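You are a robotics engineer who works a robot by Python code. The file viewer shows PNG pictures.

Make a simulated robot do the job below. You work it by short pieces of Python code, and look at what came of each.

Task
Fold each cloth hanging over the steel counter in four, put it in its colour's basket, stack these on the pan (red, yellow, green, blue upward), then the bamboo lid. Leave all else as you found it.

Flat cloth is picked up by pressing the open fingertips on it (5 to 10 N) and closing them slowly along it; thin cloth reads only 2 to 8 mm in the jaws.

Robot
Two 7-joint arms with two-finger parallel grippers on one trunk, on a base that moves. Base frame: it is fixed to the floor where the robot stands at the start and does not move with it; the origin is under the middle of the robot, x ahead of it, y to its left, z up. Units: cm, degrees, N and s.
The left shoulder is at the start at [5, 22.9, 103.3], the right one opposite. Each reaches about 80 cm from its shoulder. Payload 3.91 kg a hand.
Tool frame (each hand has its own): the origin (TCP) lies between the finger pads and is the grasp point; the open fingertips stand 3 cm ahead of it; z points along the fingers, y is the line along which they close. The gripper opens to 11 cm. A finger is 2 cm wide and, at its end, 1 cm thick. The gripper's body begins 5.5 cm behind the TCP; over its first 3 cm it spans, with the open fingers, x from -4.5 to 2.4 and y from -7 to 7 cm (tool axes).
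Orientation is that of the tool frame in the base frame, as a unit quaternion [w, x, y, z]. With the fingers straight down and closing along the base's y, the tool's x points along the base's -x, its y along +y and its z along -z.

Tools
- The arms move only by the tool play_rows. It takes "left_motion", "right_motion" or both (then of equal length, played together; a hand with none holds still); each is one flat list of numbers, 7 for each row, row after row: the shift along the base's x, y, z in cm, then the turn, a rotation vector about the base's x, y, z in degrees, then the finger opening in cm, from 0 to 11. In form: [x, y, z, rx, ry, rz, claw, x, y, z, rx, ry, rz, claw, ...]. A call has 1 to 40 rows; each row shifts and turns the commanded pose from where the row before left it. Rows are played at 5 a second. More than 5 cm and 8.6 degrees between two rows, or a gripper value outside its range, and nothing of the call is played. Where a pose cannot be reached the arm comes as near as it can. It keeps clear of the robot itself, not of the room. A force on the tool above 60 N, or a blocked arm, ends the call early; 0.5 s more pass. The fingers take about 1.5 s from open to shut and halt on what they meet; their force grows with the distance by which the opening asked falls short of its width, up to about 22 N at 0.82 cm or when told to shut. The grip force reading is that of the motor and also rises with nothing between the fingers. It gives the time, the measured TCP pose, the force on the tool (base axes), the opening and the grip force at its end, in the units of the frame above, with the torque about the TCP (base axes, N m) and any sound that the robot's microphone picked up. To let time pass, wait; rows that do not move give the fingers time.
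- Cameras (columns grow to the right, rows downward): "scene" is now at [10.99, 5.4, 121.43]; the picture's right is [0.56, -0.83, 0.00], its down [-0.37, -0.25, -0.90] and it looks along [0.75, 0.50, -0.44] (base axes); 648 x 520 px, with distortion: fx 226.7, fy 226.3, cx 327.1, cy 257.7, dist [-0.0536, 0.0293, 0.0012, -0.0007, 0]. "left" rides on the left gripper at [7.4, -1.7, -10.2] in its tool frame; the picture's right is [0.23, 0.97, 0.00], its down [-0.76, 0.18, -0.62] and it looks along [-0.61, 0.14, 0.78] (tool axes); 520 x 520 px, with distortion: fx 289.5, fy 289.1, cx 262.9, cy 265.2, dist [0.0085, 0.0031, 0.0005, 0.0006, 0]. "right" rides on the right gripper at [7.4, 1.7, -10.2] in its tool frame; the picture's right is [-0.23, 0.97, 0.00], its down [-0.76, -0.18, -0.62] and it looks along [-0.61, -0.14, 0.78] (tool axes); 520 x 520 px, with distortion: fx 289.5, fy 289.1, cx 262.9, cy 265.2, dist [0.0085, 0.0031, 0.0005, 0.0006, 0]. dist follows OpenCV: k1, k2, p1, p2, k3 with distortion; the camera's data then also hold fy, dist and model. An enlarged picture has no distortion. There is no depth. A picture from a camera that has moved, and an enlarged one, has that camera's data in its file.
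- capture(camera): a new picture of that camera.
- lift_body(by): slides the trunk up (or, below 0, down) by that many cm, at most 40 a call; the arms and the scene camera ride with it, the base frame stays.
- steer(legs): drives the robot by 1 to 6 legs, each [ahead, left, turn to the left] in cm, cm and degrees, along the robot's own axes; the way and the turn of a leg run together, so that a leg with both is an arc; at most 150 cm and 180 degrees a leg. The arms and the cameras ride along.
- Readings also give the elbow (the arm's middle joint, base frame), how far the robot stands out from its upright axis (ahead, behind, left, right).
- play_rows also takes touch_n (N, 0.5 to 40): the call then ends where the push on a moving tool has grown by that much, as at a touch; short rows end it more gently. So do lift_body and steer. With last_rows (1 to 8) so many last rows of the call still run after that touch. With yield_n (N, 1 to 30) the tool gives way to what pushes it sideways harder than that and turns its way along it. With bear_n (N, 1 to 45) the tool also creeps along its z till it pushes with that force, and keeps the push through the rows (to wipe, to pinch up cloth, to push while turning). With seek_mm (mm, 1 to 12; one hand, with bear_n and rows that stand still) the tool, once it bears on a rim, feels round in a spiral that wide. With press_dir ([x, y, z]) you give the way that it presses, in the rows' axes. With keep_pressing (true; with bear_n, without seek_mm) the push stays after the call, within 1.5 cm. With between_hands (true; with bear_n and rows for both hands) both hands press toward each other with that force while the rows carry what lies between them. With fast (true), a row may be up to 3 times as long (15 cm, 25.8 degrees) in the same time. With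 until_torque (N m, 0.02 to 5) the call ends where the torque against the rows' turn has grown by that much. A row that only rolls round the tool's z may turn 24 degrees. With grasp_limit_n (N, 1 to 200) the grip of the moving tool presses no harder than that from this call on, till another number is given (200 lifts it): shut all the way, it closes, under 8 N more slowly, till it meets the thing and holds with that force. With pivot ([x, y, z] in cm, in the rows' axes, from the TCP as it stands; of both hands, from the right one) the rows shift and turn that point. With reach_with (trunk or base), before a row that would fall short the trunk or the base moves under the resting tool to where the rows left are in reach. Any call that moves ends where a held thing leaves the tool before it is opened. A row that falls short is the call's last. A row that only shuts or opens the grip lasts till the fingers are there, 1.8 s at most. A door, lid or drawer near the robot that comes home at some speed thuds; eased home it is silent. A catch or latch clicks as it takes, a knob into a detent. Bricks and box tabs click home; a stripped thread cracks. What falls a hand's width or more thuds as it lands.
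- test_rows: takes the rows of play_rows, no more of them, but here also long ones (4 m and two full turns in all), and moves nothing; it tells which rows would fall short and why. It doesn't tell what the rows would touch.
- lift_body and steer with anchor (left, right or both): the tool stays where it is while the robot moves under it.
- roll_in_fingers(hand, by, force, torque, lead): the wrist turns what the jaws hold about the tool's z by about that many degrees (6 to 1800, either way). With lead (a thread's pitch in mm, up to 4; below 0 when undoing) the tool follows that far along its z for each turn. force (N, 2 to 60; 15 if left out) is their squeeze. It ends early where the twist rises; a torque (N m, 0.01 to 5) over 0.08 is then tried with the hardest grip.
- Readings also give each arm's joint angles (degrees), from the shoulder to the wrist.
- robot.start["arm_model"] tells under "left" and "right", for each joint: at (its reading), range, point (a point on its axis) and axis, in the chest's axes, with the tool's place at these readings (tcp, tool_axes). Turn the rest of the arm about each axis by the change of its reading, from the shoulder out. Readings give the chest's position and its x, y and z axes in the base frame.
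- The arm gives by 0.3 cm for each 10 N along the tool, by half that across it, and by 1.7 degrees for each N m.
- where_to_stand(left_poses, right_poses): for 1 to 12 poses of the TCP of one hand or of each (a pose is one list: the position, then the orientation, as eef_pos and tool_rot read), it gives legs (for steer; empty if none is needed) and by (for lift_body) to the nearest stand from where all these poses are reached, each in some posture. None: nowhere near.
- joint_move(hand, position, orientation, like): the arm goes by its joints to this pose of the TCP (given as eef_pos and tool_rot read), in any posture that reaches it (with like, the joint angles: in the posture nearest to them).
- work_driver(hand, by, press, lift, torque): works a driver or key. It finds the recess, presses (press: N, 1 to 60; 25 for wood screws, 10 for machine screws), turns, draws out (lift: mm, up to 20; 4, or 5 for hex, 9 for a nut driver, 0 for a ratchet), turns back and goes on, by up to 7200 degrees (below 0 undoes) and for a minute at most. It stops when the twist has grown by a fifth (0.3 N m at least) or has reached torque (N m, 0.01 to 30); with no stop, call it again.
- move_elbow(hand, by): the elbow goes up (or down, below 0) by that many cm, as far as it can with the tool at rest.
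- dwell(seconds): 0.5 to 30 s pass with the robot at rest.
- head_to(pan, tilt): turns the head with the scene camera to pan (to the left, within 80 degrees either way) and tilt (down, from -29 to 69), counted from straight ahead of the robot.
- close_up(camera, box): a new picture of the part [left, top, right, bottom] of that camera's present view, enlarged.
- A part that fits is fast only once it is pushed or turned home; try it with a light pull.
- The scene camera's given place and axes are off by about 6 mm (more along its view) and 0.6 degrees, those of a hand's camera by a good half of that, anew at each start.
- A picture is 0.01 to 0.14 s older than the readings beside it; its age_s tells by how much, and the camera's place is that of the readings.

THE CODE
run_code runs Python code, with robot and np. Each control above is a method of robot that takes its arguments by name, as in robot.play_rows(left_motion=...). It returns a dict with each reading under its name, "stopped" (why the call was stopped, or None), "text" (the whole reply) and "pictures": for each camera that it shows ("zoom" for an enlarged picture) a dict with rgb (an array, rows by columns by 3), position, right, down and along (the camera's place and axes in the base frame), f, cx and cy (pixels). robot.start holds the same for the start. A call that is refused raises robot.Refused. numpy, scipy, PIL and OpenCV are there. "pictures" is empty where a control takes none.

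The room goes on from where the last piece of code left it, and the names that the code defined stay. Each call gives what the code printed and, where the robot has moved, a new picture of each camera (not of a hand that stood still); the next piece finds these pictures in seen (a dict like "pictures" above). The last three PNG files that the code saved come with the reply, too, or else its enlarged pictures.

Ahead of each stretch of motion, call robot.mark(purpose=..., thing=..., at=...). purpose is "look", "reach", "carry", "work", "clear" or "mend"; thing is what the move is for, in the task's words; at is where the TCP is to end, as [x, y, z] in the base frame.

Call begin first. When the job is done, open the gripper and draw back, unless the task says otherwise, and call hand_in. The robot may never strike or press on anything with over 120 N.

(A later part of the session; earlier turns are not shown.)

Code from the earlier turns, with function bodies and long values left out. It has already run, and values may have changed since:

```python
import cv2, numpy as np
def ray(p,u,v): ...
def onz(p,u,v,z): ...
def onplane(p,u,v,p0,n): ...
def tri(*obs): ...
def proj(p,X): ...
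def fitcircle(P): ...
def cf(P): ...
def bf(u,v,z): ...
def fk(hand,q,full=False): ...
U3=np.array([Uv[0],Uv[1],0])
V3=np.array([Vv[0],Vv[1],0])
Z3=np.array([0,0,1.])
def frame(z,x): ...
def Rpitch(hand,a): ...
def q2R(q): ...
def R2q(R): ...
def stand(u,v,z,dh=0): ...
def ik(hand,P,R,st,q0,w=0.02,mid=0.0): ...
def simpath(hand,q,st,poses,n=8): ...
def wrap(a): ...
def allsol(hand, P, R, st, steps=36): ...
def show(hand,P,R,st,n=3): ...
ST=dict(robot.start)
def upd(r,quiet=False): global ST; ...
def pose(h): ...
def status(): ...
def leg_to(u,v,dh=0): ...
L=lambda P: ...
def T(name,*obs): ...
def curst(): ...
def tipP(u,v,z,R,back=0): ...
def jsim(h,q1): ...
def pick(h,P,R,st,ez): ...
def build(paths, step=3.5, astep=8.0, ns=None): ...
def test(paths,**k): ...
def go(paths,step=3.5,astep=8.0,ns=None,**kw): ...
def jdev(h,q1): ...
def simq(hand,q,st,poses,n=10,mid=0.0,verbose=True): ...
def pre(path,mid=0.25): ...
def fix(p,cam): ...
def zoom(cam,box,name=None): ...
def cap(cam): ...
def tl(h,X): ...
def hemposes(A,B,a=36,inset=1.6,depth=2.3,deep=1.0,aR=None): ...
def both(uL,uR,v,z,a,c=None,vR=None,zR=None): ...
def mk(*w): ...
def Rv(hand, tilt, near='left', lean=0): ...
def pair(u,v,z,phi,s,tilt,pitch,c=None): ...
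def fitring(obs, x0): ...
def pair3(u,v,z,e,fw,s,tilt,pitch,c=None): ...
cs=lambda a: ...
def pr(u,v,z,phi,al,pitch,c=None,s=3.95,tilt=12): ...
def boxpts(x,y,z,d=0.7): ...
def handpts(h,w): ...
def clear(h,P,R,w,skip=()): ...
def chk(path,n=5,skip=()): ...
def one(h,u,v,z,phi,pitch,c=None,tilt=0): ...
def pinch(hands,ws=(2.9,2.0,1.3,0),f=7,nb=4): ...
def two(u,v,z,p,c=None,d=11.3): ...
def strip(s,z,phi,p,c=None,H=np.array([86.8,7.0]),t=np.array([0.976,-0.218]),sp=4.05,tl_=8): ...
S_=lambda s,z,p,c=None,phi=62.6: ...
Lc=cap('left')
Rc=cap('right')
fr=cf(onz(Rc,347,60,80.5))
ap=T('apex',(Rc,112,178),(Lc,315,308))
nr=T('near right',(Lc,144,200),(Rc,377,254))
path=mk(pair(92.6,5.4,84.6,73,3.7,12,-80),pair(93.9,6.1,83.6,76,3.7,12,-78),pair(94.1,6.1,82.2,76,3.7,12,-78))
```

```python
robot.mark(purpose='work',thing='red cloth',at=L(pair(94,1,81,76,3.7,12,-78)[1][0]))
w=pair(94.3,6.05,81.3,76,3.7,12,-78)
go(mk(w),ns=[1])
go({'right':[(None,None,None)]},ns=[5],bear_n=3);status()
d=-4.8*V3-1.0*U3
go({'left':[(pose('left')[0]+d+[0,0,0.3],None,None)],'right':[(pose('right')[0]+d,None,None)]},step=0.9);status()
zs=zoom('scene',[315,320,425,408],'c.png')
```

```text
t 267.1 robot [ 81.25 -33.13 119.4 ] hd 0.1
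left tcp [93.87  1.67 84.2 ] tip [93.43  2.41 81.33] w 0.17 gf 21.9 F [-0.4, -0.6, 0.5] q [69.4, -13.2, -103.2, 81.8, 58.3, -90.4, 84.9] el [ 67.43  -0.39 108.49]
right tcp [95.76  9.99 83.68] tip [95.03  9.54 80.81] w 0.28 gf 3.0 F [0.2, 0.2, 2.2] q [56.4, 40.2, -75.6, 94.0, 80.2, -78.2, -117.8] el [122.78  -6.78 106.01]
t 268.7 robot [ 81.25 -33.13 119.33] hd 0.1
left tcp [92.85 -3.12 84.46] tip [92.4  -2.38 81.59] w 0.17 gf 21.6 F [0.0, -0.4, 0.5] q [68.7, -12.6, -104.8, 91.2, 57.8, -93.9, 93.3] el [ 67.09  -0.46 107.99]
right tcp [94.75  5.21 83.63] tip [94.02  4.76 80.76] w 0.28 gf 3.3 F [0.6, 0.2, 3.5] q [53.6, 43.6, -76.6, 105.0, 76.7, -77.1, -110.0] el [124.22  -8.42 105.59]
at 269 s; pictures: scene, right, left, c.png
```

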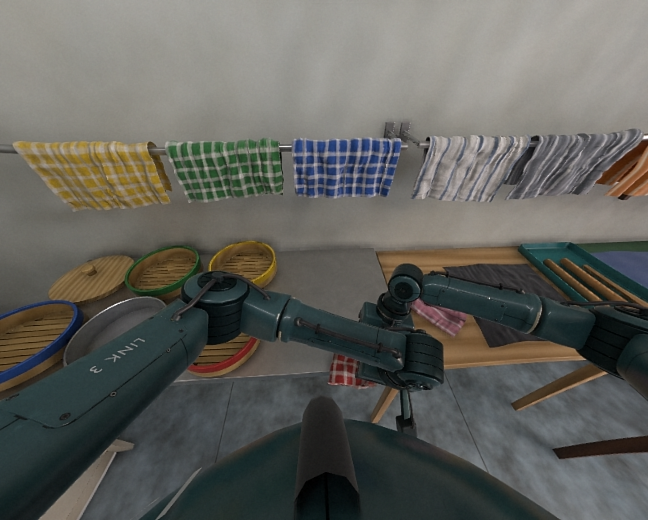

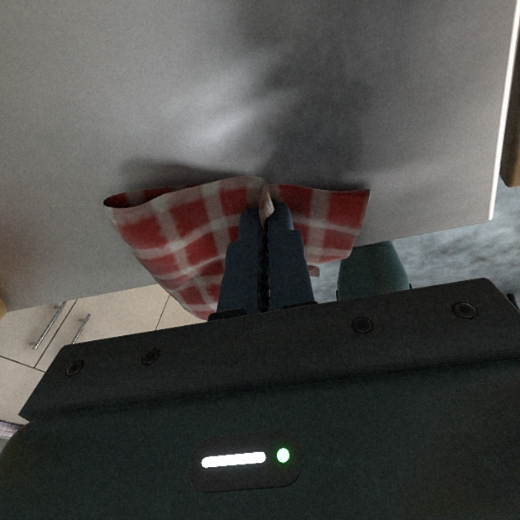

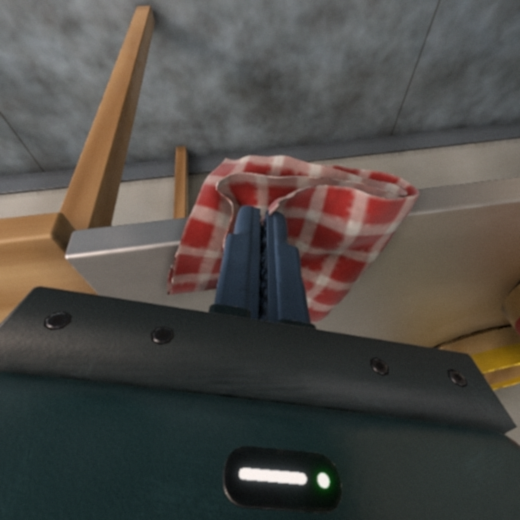

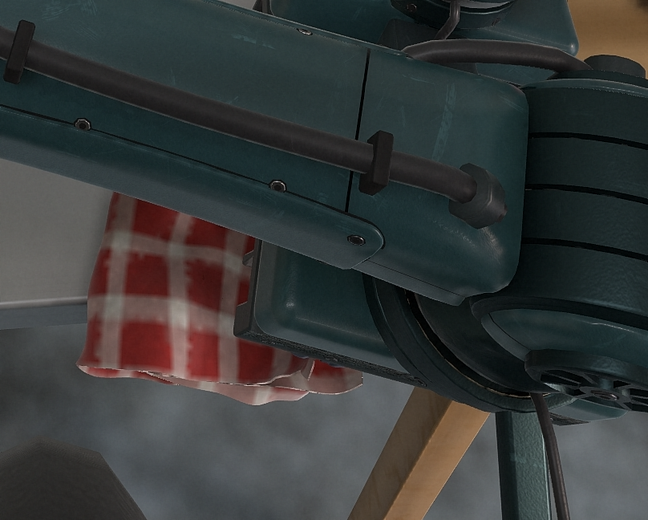

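```python
status()
import inspect
from PIL import Image
ps=cap('scene');pl=cap('left');pr_=cap('right')
Image.fromarray(ps['rgb']).save('s.png');Image.fromarray(pl['rgb']).save('l.png');Image.fromarray(pr_['rgb']).save('r.png')
```

```text
t 268.7 robot [ 81.25 -33.13 119.33] hd 0.1
left tcp [92.85 -3.12 84.46] tip [92.4  -2.38 81.59] w 0.17 gf 21.6 F [0.0, -0.4, 0.5] q [68.7, -12.6, -104.8, 91.2, 57.8, -93.9, 93.3] el [ 67.09  -0.46 107.99]
right tcp [94.75  5.21 83.63] tip [94.02  4.76 80.76] w 0.28 gf 3.3 F [0.6, 0.2, 3.5] q [53.6, 43.6, -76.6, 105.0, 76.7, -77.1, -110.0] el [124.22  -8.42 105.59]
at 269 s; pictures: s.png, l.png, r.png
```

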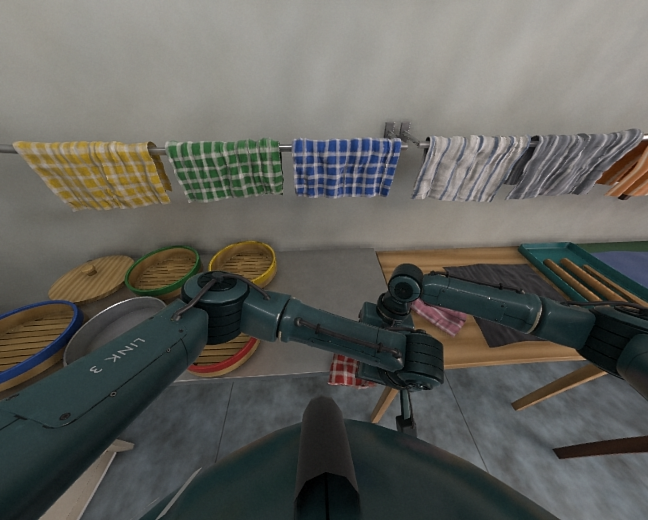

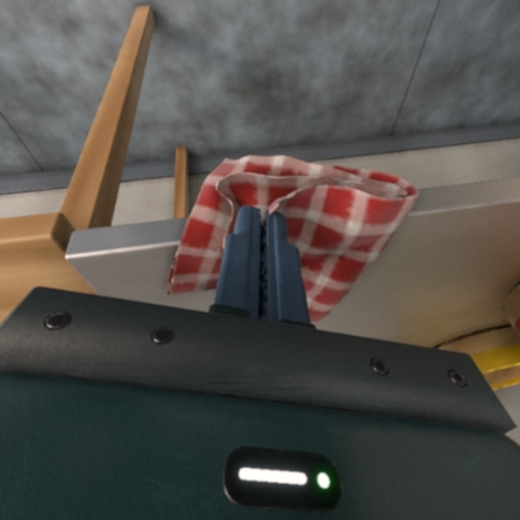

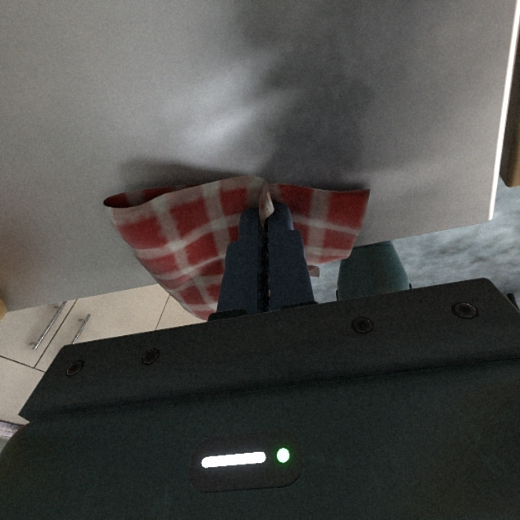

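```python
def lvl(h,u,v,z,hd,a,c=None,side=None):
    # tips at (u,v,z); heading hd deg (to the left of +v); pitch a; camera outward
    f=np.radians(hd);fw=np.cos(f)*V3-np.sin(f)*U3;rt=np.cos(f)*U3+np.sin(f)*V3;p=np.radians(a)
    sg=side if side else (-1 if h=='left' else 1)
    R=frame(np.cos(p)*fw+np.sin(p)*Z3,sg*rt);return (bf(u,v,z)-3*R[:,2],R,c)
P,R=pose('left')
for (bu,bv) in((81.25,-45),(78,-45),(81.25,-42)):
    st=stand(bu,bv,119.3);sh=bf(bu,bv,0)-bf(81.25,-33.13,0)
    print(bu,bv)
    simq('left',ST['left_joint angles'],st,[(P+5*Z3+sh,R),lvl('left',86.5,-11,81,-12,0)[:2],lvl('left',88.5,-0.6,80.3,-12,0)[:2],lvl('left',86,0,92,-12,0)[:2],lvl('left',56.6,9.5,91,0,-20)[:2],lvl('left',56.6,9.5,82.5,0,-42)[:2]],mid=0.25)
    simq('right',ST['right_joint angles'],st,[pose('right')],mid=0.25)
print(ST['stands out'])
```

```text
81.25 -45
  left [  74.  -12. -100.   95.   63.  -98.   94.] 0.0 elbow [ 66.96 -11.38 110.83] min z 108.2
  left [  48.   -3. -137.   91.  -38. -112.   33.] 1.83 elbow [ 61.41 -18.05  97.54] min z 97.3
  left [  47.    1. -122.   78.  -42.  -91.   32.] 0.0 elbow [ 59.65 -17.9   97.51] min z 97.5
  left [  54.   13. -111.  105.  -42.  -93.   15.] 0.0 elbow [ 53.34 -15.51 100.86] min z 97.9
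  left [  66.   59. -104.  116.  -19.  -60.   17.] 0.0 elbow [ 32.82 -24.05 111.64] min z 101.5
  left [  68.   53. -105.  106.   10.  -51.    3.] 0.0 elbow [ 34.58 -21.63 111.38] min z 111.4
  right [  62.   30.  -75.   73.   83.  -80. -128.] 0.0 elbow [117.78 -15.24 106.43] min z 105.6
78 -45
  left [  74.  -12. -100.   95.   63.  -98.   94.] 0.0 elbow [ 63.71 -11.38 110.83] min z 108.2
  left [  49.  -10. -139.   86.  -32. -112.   35.] 1.46 elbow [ 61.78 -18.25  98.16] min z 98.1
  left [  47.   -6. -124.   72.  -39.  -91.   33.] 0.0 elbow [ 59.77 -18.13  97.74] min z 97.7
  left [  55.    6. -112.  100.  -39.  -94.   15.] 0.0 elbow [ 53.47 -15.01 100.92] min z 98.1
  left [  66.   54. -104.  116.  -17.  -65.   16.] 0.0 elbow [ 31.31 -22.01 110.63] min z 101.4
  left [  67.   49. -104.  106.   10.  -56.    3.] 0.0 elbow [ 33.01 -20.1  110.32] min z 110.3
  right [  61.   34.  -75.   74.   84.  -80. -131.] 0.0 elbow [116.41 -16.19 106.76] min z 105.7
81.25 -42
  left [  74.  -12. -100.   95.   63.  -98.   94.] 0.0 elbow [ 66.96  -8.38 110.83] min z 108.2
  left [  41.   -0. -133.   92.  -47. -112.   27.] 3.18 elbow [ 59.94 -17.62  95.08] min z 94.9
  left [  41.    3. -118.   81.  -50.  -92.   27.] 0.0 elbow [ 58.42 -17.14  95.41] min z 95.1
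  left [  47.   14. -107.  108.  -49.  -93.    9.] 0.0 elbow [ 52.65 -15.19  97.93] min z 95.7
  left [ 57.  62. -97. 122. -22. -62.  14.] 0.0 elbow [ 31.85 -23.51 110.32] min z 98.6
  left [ 60.  57. -98. 112.   7. -54.   0.] 0.0 elbow [ 33.37 -21.11 109.9 ] min z 109.9
  right [  60.   34.  -76.   82.   82.  -79. -123.] 0.0 elbow [119.76 -13.58 106.16] min z 105.6
[49.0, 30.0, 30.0, 49.0]
at 269 s; pictures: none, as the robot has not moved
```

```python
P,R=pose('left')
robot.mark(purpose='clear',thing='red cloth',at=L(P+5*Z3-1*V3))
r=go({'left':[(None,None,2.2),(P+5*Z3-1*V3,R,4.0)]},ns=[3,2])
robot.mark(purpose='reach',thing='red cloth',at=L(P+5*Z3-14*V3))
r=upd(robot.steer(legs=[leg_to(81.25,-46)],anchor='right'));print(r['text'][:300]);status()
z=zoom('scene',[290,290,450,420],'a.png')
```

```text
t: 273.8
left_eef_pos: [57.22, -41.93, 89.54]
left_tool_rot: [0.099, -0.023, 0.989, 0.109]
left_contact_force: [-0.6, -0.6, 0.4]
left_wrist_torque: [0.05, -0.05, 0.03]
left_gripper_width: 3.98
left_finger_force: 0.1
left_joint angles: [73.0, -12.8, -99.8, 96.8, 62.5, -99.7, 95.6]
left_elbow: [53.6, 
t 273.8 robot [ 81.65 -45.78 119.26] hd 0.1
left tcp [ 93.01 -16.81  89.54] tip [ 92.56 -16.06  86.67] w 3.98 gf 0.1 F [-0.6, -0.6, 0.4] q [73.0, -12.8, -99.8, 96.8, 62.5, -99.7, 95.6] el [ 67.33 -12.22 110.19]
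right tcp [94.91  5.33 83.7 ] tip [94.18  4.87 80.83] w 0.28 gf 2.7 F [-0.9, 0.3, 4.1] q [61.0, 28.1, -73.3, 70.4, 82.2, -81.5, -129.4] el [117.23 -15.68 106.13]
at 274 s; pictures: scene, left, a.png
```

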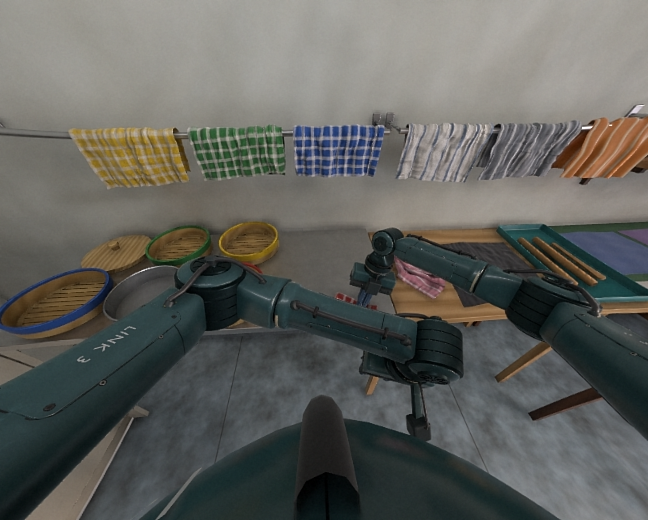

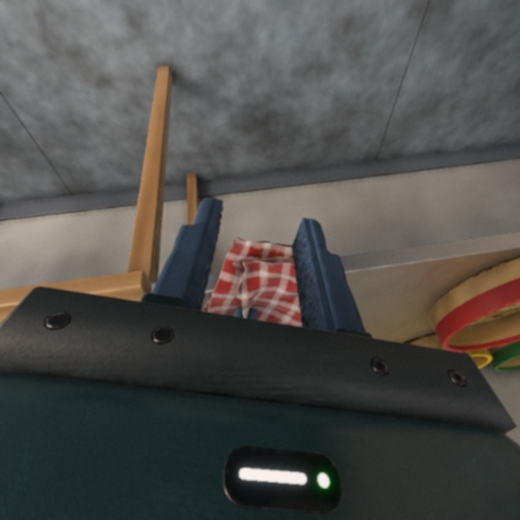

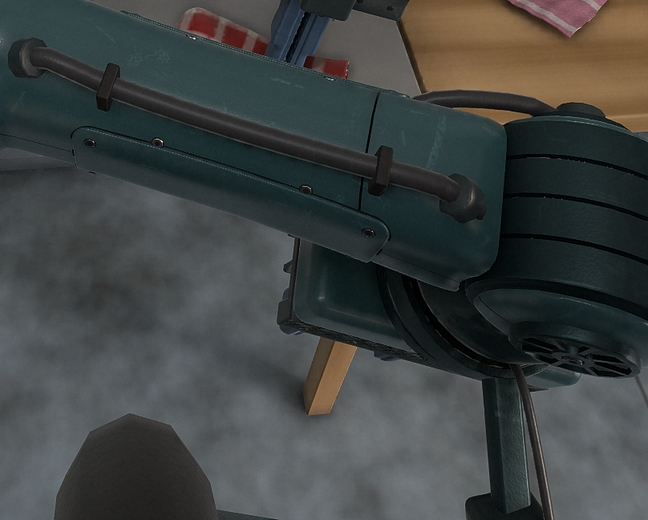

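```python
path={'left':[lvl('left',86.5,-10.5,81,-15,-12,7)]}
pre(path);r=test(path)
path2={'left':[lvl('left',86.5,-10.5,81,-15,-12,7),lvl('left',88.5,-0.8,80.3,-12,0,7)]}
pre(path2);r=test(path2)
```

```text
left [  64.  -11. -146.  102.  -11. -110.   47.] 0.0 elbow [ 65.36 -14.11 104.72] min z 104.7
13 rows: every row is in reach
  left [  64.  -11. -146.  102.  -11. -110.   47.] 0.0 elbow [ 65.36 -14.11 104.72] min z 104.7
  left [  56.   -6. -136.   78.  -28.  -97.   42.] 0.0 elbow [ 63.16 -15.94 101.08] min z 101.1
16 rows: every row is in reach
at 274 s; pictures: scene
```

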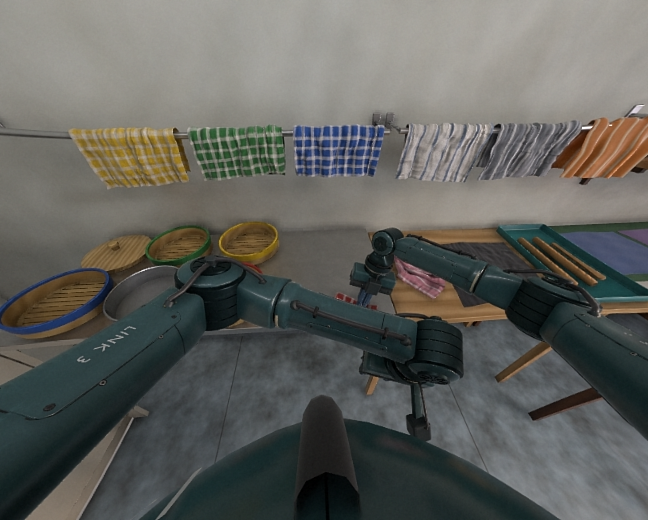

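```python
robot.mark(purpose='reach',thing='red cloth',at=L(path['left'][-1][0]))
r=go(path);status()
ps=cap('scene');pl=cap('left')
z=zoom('scene',[300,265,410,355],'a.png');z2=zoom('left',[130,100,390,360],'b.png')
```

```text
t 277.0 robot [ 81.64 -45.79 119.25] hd 0.1
left tcp [ 85.82 -13.36  81.55] tip [ 86.57 -10.53  80.93] w 7.08 gf 0.1 F [-1.0, -0.8, -0.3] q [64.8, -11.6, -146.7, 101.7, -10.1, -110.1, 47.5] el [ 65.91 -14.05 104.89]
right tcp [94.92  5.31 83.73] tip [94.18  4.86 80.86] w 0.28 gf 3.1 F [-0.3, 0.4, 0.7] q [61.0, 28.2, -73.3, 70.7, 82.1, -81.5, -129.3] el [117.31 -15.7  106.09]
at 277 s; pictures: scene, left, a.png, b.png
```

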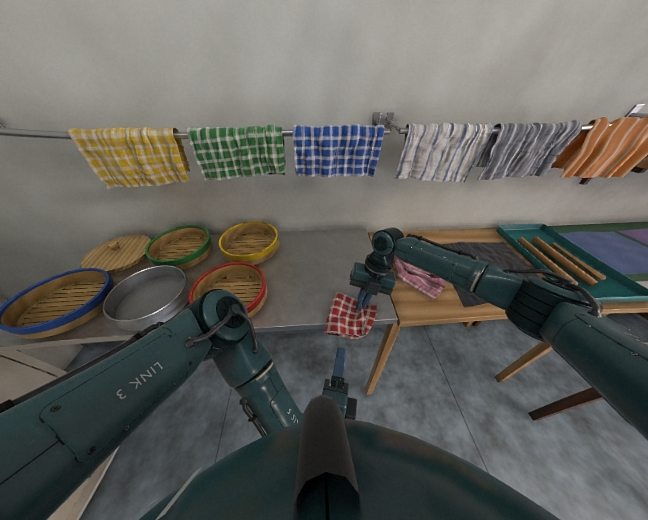

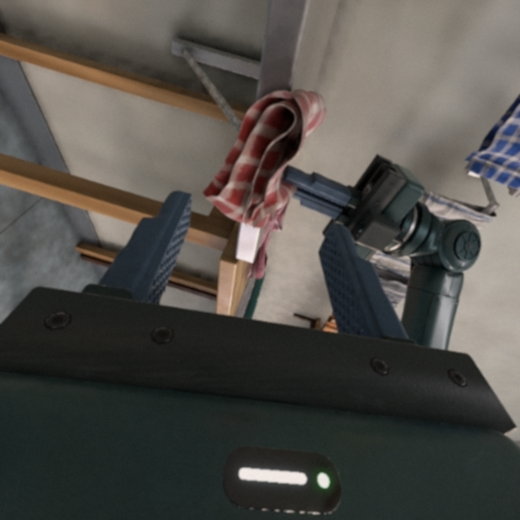

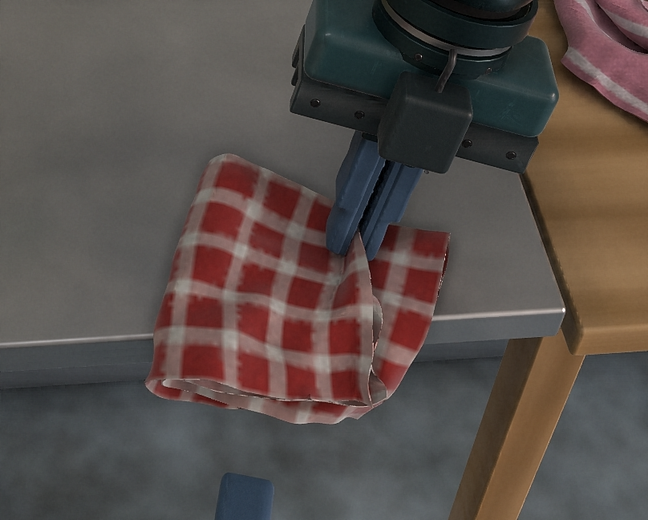

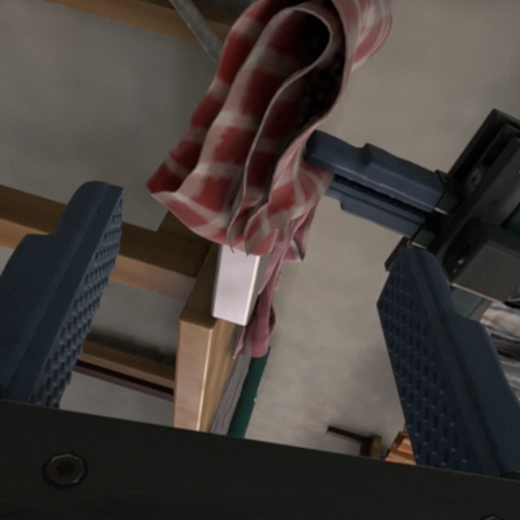

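```python
T('corner low',(z2,148,187),(z,357,418))
T('corner low b',(z2,148,187),(z,300,423))
T('corner 2',(z2,160,200),(z,357,418))
T('top corner',(z2,243,235),(z,372,405))
z3=zoom('left',[180,60,360,240],'b.png')
for n,(a,b) in dict(left=(147,382),apex=(222,154),rfar=(449,232),mid=(270,400)).items(): print(n,cf(onz(z,a,b,80.6)))
for X in [(88,-4,77),(88,-4,78),(88,-4,80),(88,-4,82),(88,-3,77),(88,-5,77)]:
    print(X,proj(z3,bf(*X)).round(),proj(z,bf(*X)).round())
```

```text
corner low [93.9  -1.6  74.33] [0.32, 0.32]
corner low b [91.44 -3.   75.35] [0.63, 0.63]
corner 2 [93.8  -2.13 75.15] [0.21, 0.21]
top corner [93.59 -3.43 79.22] [0.55, 0.55]
left [83.51 -2.76 80.6 ]
apex [88.35 10.42 80.6 ]
rfar [99.38  4.55 80.6 ]
mid [89.05 -4.05 80.6 ]
(88, -4, 77) [[133. 294.]] [[244. 440.]]
(88, -4, 78) [[172. 306.]] [[244. 429.]]
(88, -4, 80) [[252. 330.]] [[246. 407.]]
(88, -4, 82) [[331. 354.]] [[248. 384.]]
(88, -3, 77) [[146. 273.]] [[241. 420.]]
(88, -5, 77) [[119. 317.]] [[246. 460.]]
at 277 s; pictures: b.png
```

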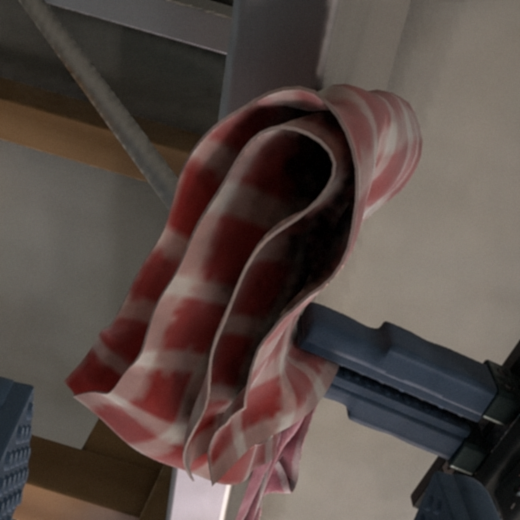

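```python
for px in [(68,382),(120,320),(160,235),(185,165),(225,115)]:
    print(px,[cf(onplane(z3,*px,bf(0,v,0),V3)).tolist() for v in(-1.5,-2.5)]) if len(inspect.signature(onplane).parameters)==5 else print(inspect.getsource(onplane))
def low(h,u,v,z,hd,a,w):
    P,R,c=lvl(h,u,v,z,hd,a,w);n=R[:,1]*np.sign(R[2,1]);return (P+n*w/2,R,w)
path={'left':[low('left',89.6,-5.5,73.6,-12,2,9.5),low('left',90.8,0.6,73.8,-12,12,9.5),low('left',90.8,0.4,75.8,-12,12,8.0),low('left',90.6,-0.9,77.2,-12,12,6.5),low('left',90.6,-0.9,79.3,-12,6,3.5)]}
pre(path);r=test(path)
```

```text
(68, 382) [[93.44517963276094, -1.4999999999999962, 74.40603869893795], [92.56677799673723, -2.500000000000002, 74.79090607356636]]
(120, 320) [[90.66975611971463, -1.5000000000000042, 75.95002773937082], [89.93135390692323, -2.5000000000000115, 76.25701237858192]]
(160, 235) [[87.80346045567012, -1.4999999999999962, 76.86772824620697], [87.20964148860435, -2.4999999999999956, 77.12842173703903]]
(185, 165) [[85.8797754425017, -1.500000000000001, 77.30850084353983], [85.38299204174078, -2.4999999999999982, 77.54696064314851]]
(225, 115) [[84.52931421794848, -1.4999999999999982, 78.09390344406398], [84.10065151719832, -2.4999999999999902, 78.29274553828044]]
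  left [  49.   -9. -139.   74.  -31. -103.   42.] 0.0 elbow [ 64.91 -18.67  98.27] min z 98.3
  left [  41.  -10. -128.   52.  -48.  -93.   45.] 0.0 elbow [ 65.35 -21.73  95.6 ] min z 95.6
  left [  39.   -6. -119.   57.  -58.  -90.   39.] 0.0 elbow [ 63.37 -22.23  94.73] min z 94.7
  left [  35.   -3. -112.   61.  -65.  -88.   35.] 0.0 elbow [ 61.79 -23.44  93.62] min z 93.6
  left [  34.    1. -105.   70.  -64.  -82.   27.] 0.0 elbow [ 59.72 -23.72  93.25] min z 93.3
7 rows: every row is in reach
at 277 s; pictures: scene
```

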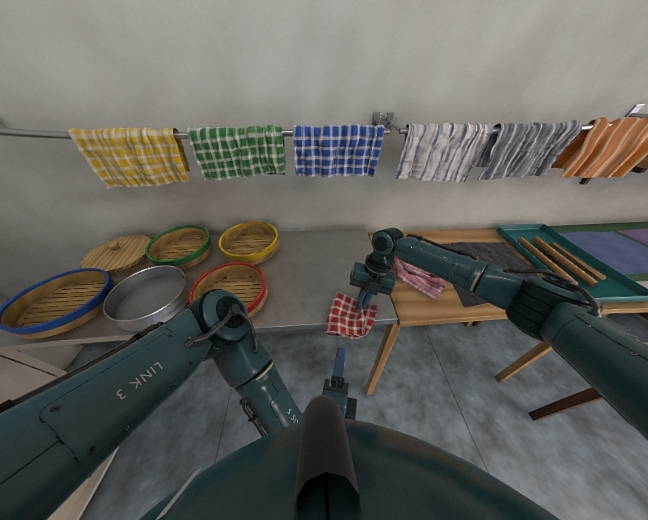

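```python
robot.mark(purpose='reach',thing='red cloth',at=L(path['left'][-1][0]))
r=go({'left':path['left'][:4]},step=[3.5,2.5,1.2,1.0]);status()
z=zoom('scene',[300,265,410,355],'a.png');z2=zoom('left',[130,80,390,340],'b.png')
```

```text
t 279.3 robot [ 81.64 -45.79 119.26] hd 0.1
left tcp [89.87 -4.43 79.76] tip [90.48 -1.56 80.38] w 6.47 gf 0.1 F [-1.1, -0.6, -0.1] q [43.5, -7.0, -127.5, 61.7, -48.8, -95.7, 40.3] el [ 64.01 -20.51  96.19]
right tcp [94.92  5.31 83.73] tip [94.18  4.86 80.86] w 0.28 gf 3.1 F [0.1, 0.5, 0.5] q [61.0, 28.2, -73.3, 70.7, 82.1, -81.5, -129.3] el [117.31 -15.7  106.09]
at 279 s; pictures: scene, left, a.png, b.png
```

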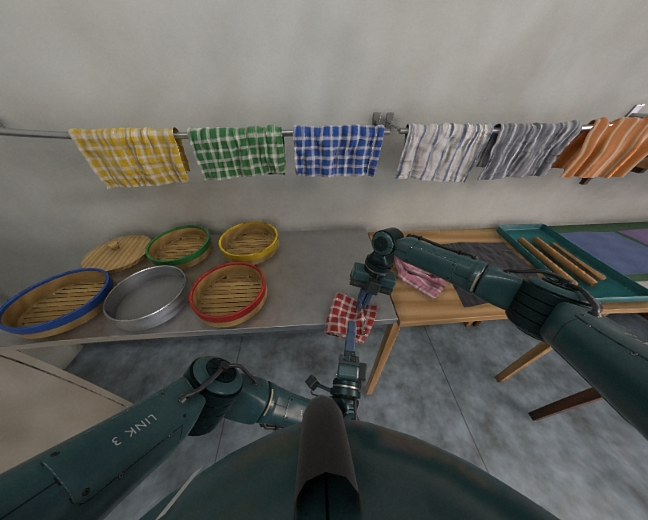

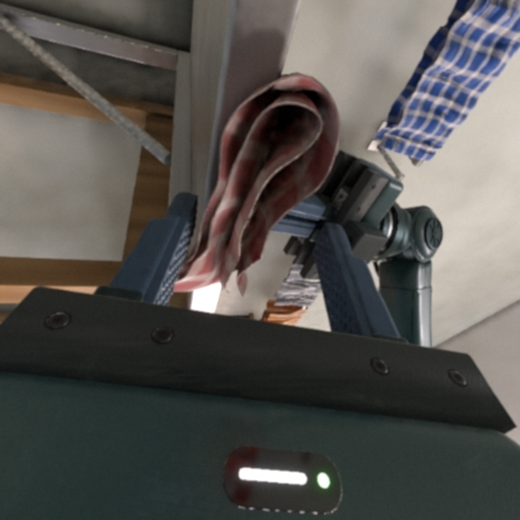

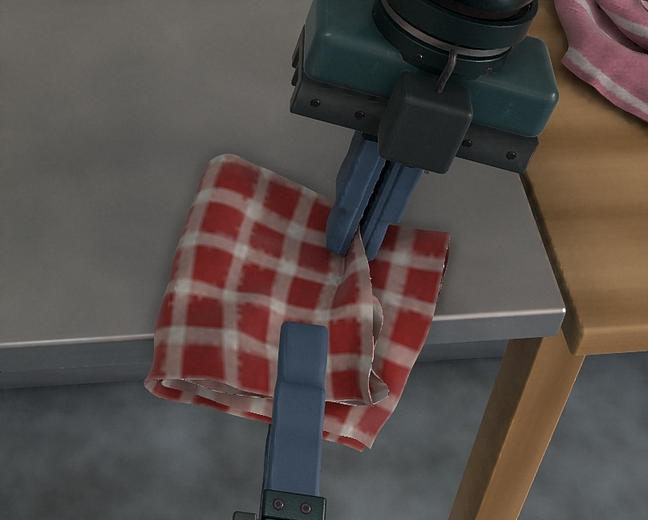

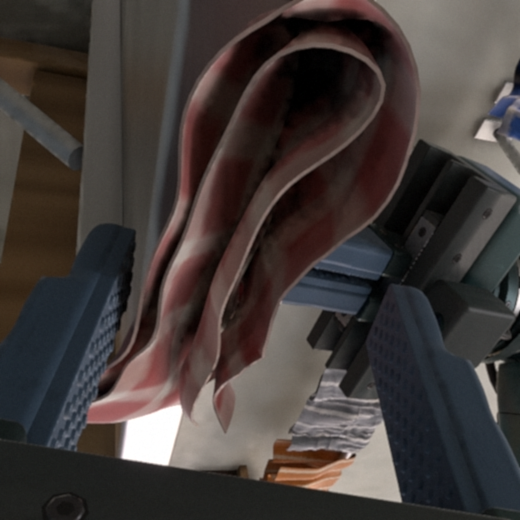

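```python
path={'left':[low('left',90.6,-0.9,79.0,-12,7,3.8),low('left',90.6,-0.75,79.8,-12,5,1.4),low('left',90.6,-0.75,79.9,-12,5,0.0)]}
r=go(path,ns=[2,2,1]);status()
z=zoom('scene',[300,265,410,355],'a.png');z2=zoom('left',[130,80,390,340],'b.png')
```

```text
t 280.8 robot [ 81.64 -45.79 119.36] hd 0.1
left tcp [89.97 -3.64 79.69] tip [90.6  -0.72 79.95] w 0.32 gf 21.6 F [-1.0, -0.8, -0.4] q [45.0, -4.3, -123.7, 67.6, -45.6, -90.9, 36.2] el [ 62.57 -19.73  96.79]
right tcp [94.91  5.32 83.73] tip [94.17  4.87 80.86] w 0.28 gf 3.5 F [0.0, 0.6, 0.6] q [60.9, 28.1, -73.3, 70.6, 82.1, -81.4, -129.4] el [117.31 -15.7  106.09]
at 281 s; pictures: scene, left, a.png, b.png
```

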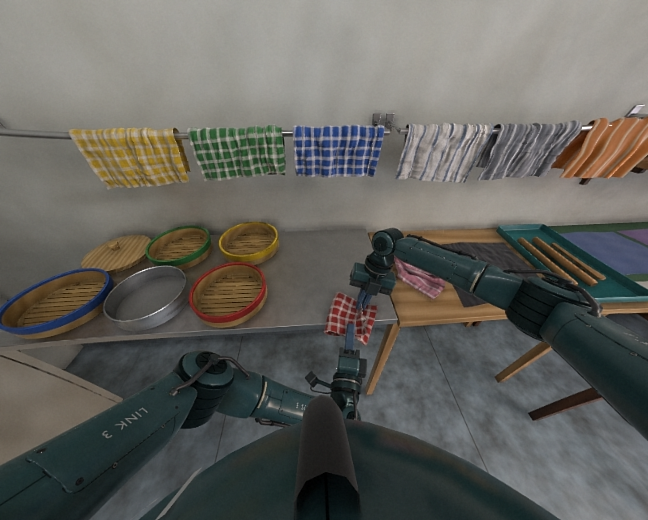

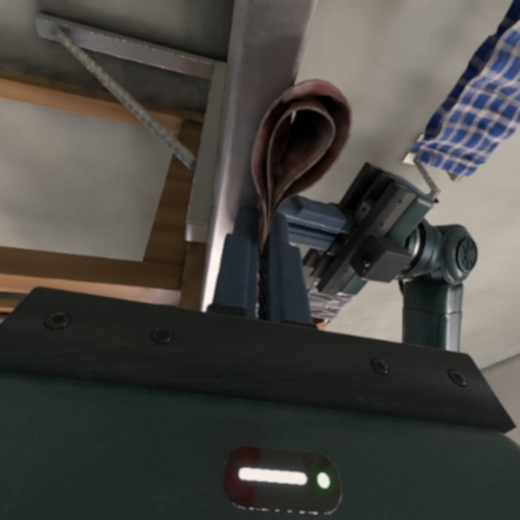

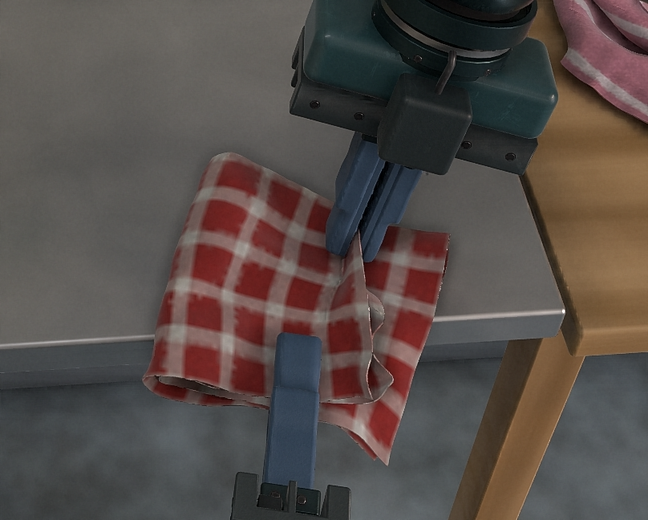

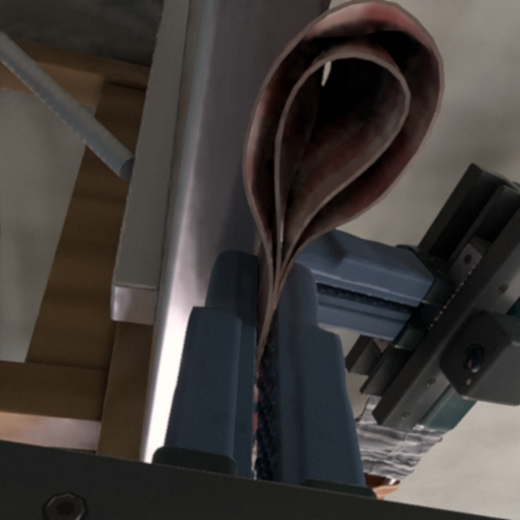

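```python
P,R=pose('right')
robot.mark(purpose='clear',thing='red cloth',at=L(P+9*Z3+2*U3))
r=go({'right':[(P+0.3*Z3,None,1.8),(P+3.5*Z3+0.5*U3,R,2.6),(P+9*Z3+2*U3,R,4.3)]},ns=[3,2,2])
z=zoom('scene',[300,265,410,355],'c.png')
path={'left':[lvl('left',89,0,85,-12,4),lvl('left',82,2,93,-10,0),lvl('left',72,4,95,-8,-3)]}
pre(path)
robot.mark(purpose='carry',thing='red cloth',at=L(path['left'][-1][0]))
r=go(path,step=[2.2,3,3]);status()
z=zoom('scene',[215,215,345,320],'a.png');z2=zoom('left',[60,0,400,340],'b.png')
```

```text
left [  47.    4. -114.   83.  -50.  -89.   25.] 0.0 elbow [ 58.01 -18.57  97.5 ] min z 96.9
  left [  52.   21. -105.  108.  -44.  -87.   12.] 0.0 elbow [ 49.22 -17.56 100.77] min z 97.8
  left [  54.   40. -100.  119.  -41.  -79.   13.] 0.0 elbow [ 40.14 -20.7  104.24] min z 101.0
t 285.4 robot [ 81.64 -45.79 119.22] hd 0.1
left tcp [71.58  0.99 95.13] tip [72.    3.96 94.98] w 0.32 gf 22.5 F [-0.7, -0.8, -0.4] q [70.7, 35.3, -119.5, 119.7, -34.7, -87.9, 24.7] el [ 42.1  -16.07 109.6 ]
right tcp [96.91  5.35 92.67] tip [96.17  4.89 89.8 ] w 4.31 gf 0.0 F [-0.1, 0.3, -0.1] q [67.3, 33.3, -68.9, 78.7, 86.5, -91.1, -125.4] el [119.9  -15.62 109.5 ]
at 286 s; pictures: scene, right, left, c.png, a.png, b.png
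```

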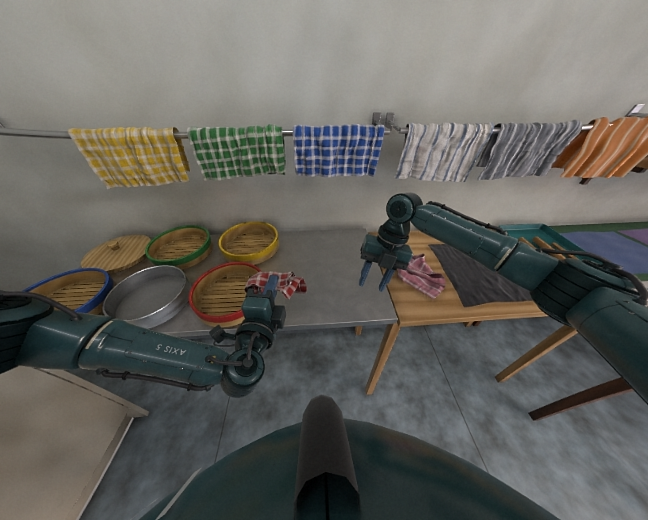

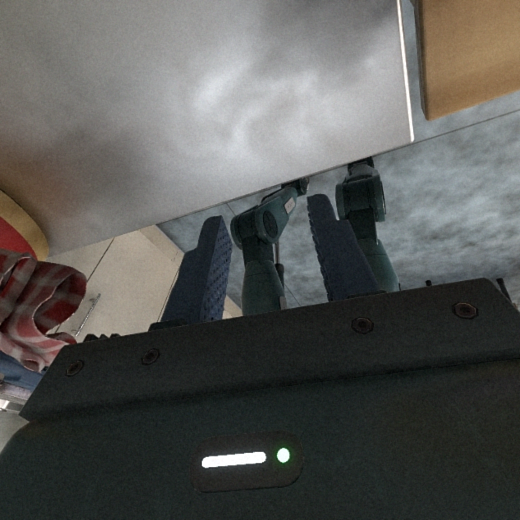

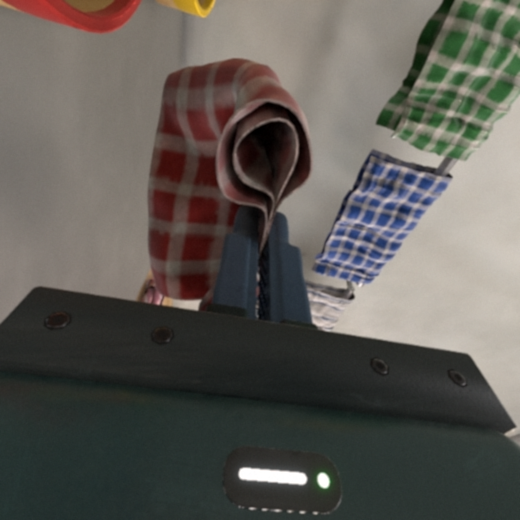

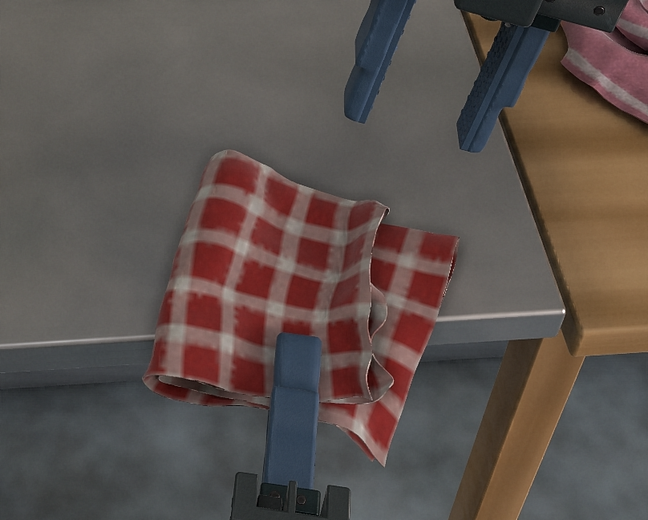

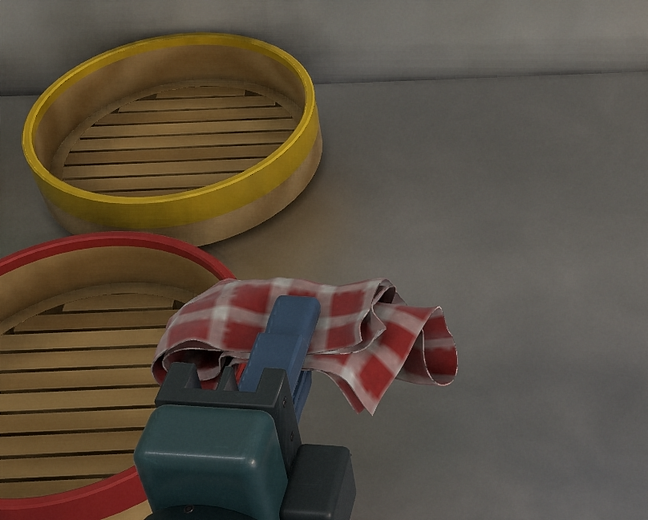

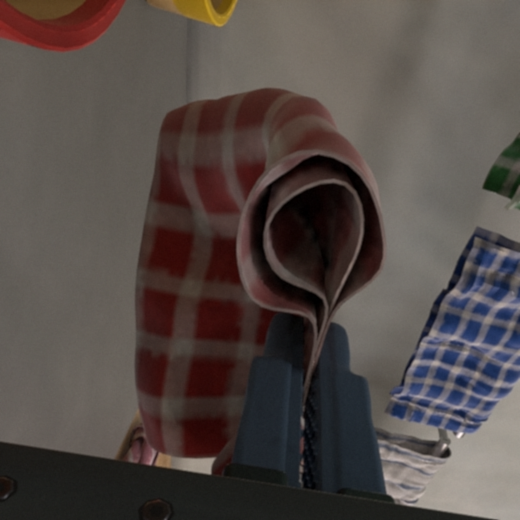

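```python
pR=cap('right');zr=zoom('right',[0,230,160,390],'c.png')
a=T('far right low',(z2,150,450),(z,445,380))
T('near right corner',(z2,215,470),(z,372,413))
T('crease near',(z2,310,155),(z,153,368))
for u in(64,65,66,67,68): print(u,cf(onplane(z2,162,118,bf(u,0,0),U3)))
print(tl('left',a))
for a_ in(-40,-45,-50,-55):
    for zt in(82.2,82.8):
        P,R,_=lvl('left',56.2,8.6,zt,-8,a_);print(a_,zt,clear('left',P,R,0.3),clear('left',P,R,1.8))
```

```text
far right low [78.82  3.34 89.83] [0.05, 0.05]
near right corner [75.27 -0.05 92.62] [0.56, 0.56]
crease near [65.43  1.49 93.96] [0.25, 0.25]
64 [64.   -4.19 92.7 ]
65 [65.   -0.88 91.69]
66 [66.    2.43 90.67]
67 [67.    5.74 89.66]
68 [68.    9.05 88.65]
[-6.81 -5.16  3.6 ]
-40 82.2 [(0.7, 'red'), (-0.1, 'red')] [(0.1, 'red'), (-0.1, 'red')]
-40 82.8 [(1.2, 'red'), (0.3, 'red')] [(0.5, 'red'), (0.3, 'red')]
-45 82.2 [(1.4, 'top'), (0.1, 'red')] [(0.7, 'red'), (0.1, 'red')]
-45 82.8 [(1.8, 'red'), (0.5, 'red')] [(1.1, 'red'), (0.5, 'red')]
-50 82.2 [(1.5, 'top'), (0.4, 'red')] [(1.0, 'top'), (0.4, 'red')]
-50 82.8 [(2.1, 'top'), (0.9, 'red')] [(1.6, 'top'), (0.9, 'red')]
-55 82.2 [(1.5, 'top'), (0.8, 'red')] [(1.1, 'top'), (0.8, 'red')]
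-55 82.8 [(2.1, 'top'), (1.3, 'red')] [(1.7, 'top'), (1.3, 'red')]
at 286 s; pictures: c.png
```

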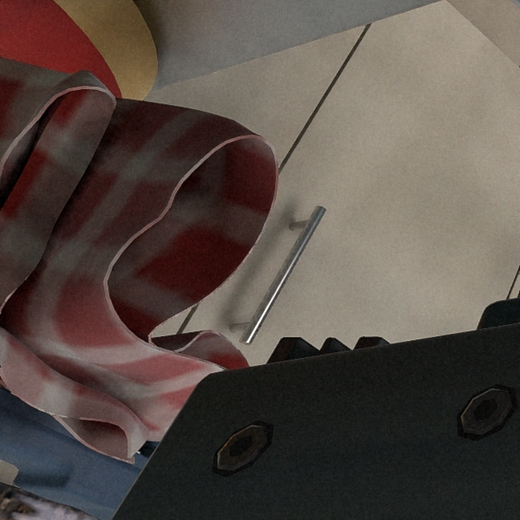

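```python
path={'left':[lvl('left',61,13,95,-8,-22),lvl('left',57.4,17,89.5,-8,-34)]}
pre(path);chk(path)
robot.mark(purpose='carry',thing='red cloth',at=L(lvl('left',56.3,8.2,82.7,-8,-52)[0]))
r=go(path,step=[3.2,2.2]);status()
z=zoom('scene',[180,235,290,335],'a.png');z2=zoom('left',[60,0,400,340],'b.png')
```

```text
left [  84.   53. -115.  113.   -7.  -51.   15.] 0.0 elbow [ 34.84 -20.79 116.48] min z 110.4
  left [  85.   50. -116.   97.   11.  -36.    4.] 0.0 elbow [ 36.12 -19.34 116.58] min z 116.5
left [((8.1, 'red'), (4.7, 'red')), ((4.6, 'red'), (4.8, 'red'))]
t 288.5 robot [ 81.64 -45.79 119.18] hd 0.1
left tcp [57.04 14.6  91.21] tip [57.39 17.06 89.53] w 0.32 gf 21.9 F [-0.7, -0.4, -0.2] q [91.5, 47.3, -125.0, 96.9, 9.0, -34.8, 11.8] el [ 36.93 -18.38 118.6 ]
right tcp [96.88  5.34 92.68] tip [96.15  4.89 89.81] w 4.31 gf 0.0 F [-0.1, 0.4, -0.1] q [67.3, 33.3, -68.9, 78.7, 86.5, -91.1, -125.4] el [119.9  -15.62 109.5 ]
at 289 s; pictures: scene, left, a.png, b.png
```

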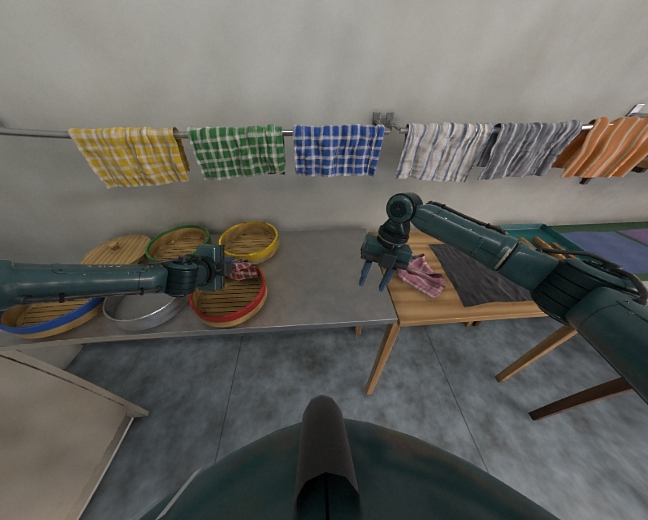

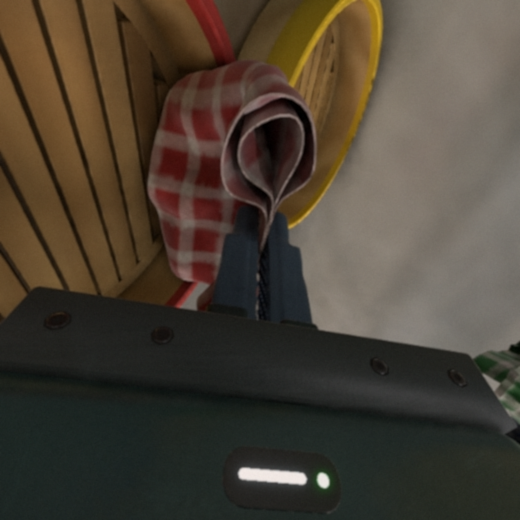

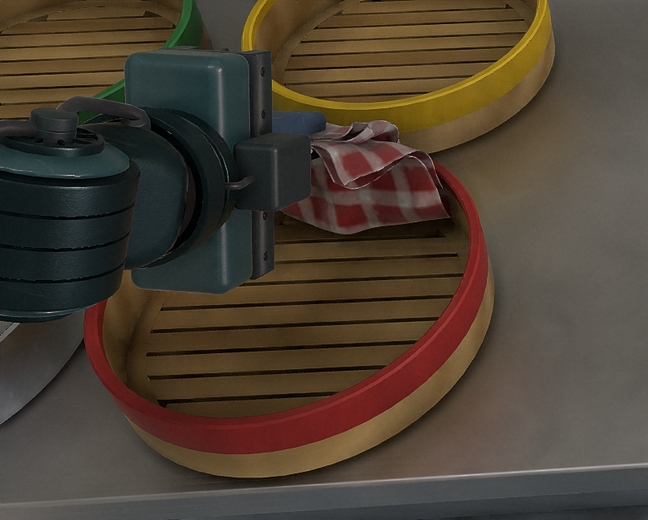

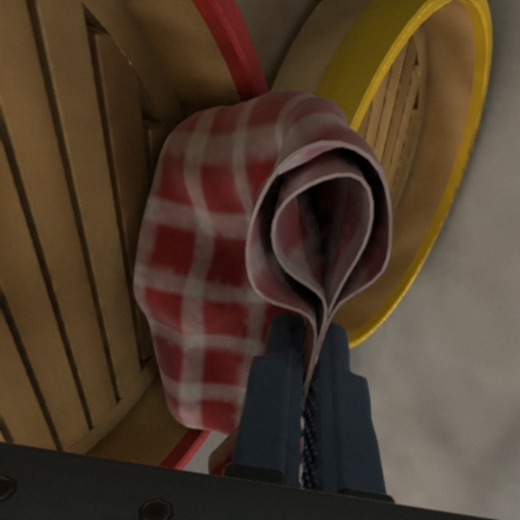

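```python
T('bulge',(z2,135,280),(z,345,233));T('right far',(z2,185,428),(z,450,218))
for u in(52,53,54): print(u,cf(onplane(z2,168,135,bf(u,0,0),U3)))
path={'left':[lvl('left',57.2,16.2,87.8,-8,-37),lvl('left',56.9,13.5,86.7,-8,-43),lvl('left',56.6,10.8,85.0,-8,-48),lvl('left',56.3,8.5,82.8,-8,-52)]}
pre(path);chk(path)
```

```text
bulge [57.64 15.76 82.54] [0.08, 0.08]
right far [64.37 15.49 84.33] [0.54, 0.54]
52 [52.   15.19 85.59]
53 [53.   17.62 82.85]
54 [54.   20.06 80.11]
  left [  88.   48. -122.   97.   14.  -35.    6.] 0.0 elbow [ 36.61 -18.74 117.38] min z 117.4
  left [  88.   50. -121.  100.   24.  -37.   -4.] 0.0 elbow [ 35.75 -19.62 117.55] min z 117.4
  left [  86.   53. -119.  103.   30.  -39.  -10.] 0.0 elbow [ 34.97 -20.57 116.79] min z 116.8
  left [  82.   54. -116.  104.   32.  -41.  -14.] 0.0 elbow [ 34.48 -21.37 115.48] min z 115.5
left [((4.3, 'red'), (3.6, 'red')), ((4.6, 'red'), (2.1, 'red')), ((4.2, 'top'), (0.9, 'red')), ((2.1, 'top'), (0.9, 'red'))]
at 289 s; pictures: none, as the robot has not moved
```

```python
path={'left':[lvl('left',57.4,17.2,87.9,-8,-35),lvl('left',57.0,14.3,86.7,-8,-41),lvl('left',56.7,11.5,85.1,-8,-47)]}
r=go(path,step=[1.0,1.6,1.6]);status()
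z=zoom('scene',[180,235,290,335],'a.png');z2=zoom('left',[60,0,400,340],'b.png')
```

```text
t 290.5 robot [ 81.64 -45.79 119.27] hd 0.1
left tcp [56.43  9.47 87.3 ] tip [56.7  11.49 85.11] w 0.32 gf 21.9 F [0.1, -0.7, -0.1] q [89.7, 50.3, -124.2, 101.8, 26.9, -37.3, -4.3] el [ 35.77 -19.59 118.01]
right tcp [96.89  5.4  92.73] tip [96.15  4.94 89.86] w 4.31 gf 0.0 F [0.2, 0.5, 0.0] q [67.9, 33.5, -69.8, 78.7, 87.1, -90.6, -125.3] el [119.93 -15.54 109.82]
at 291 s; pictures: scene, left, a.png, b.png
```

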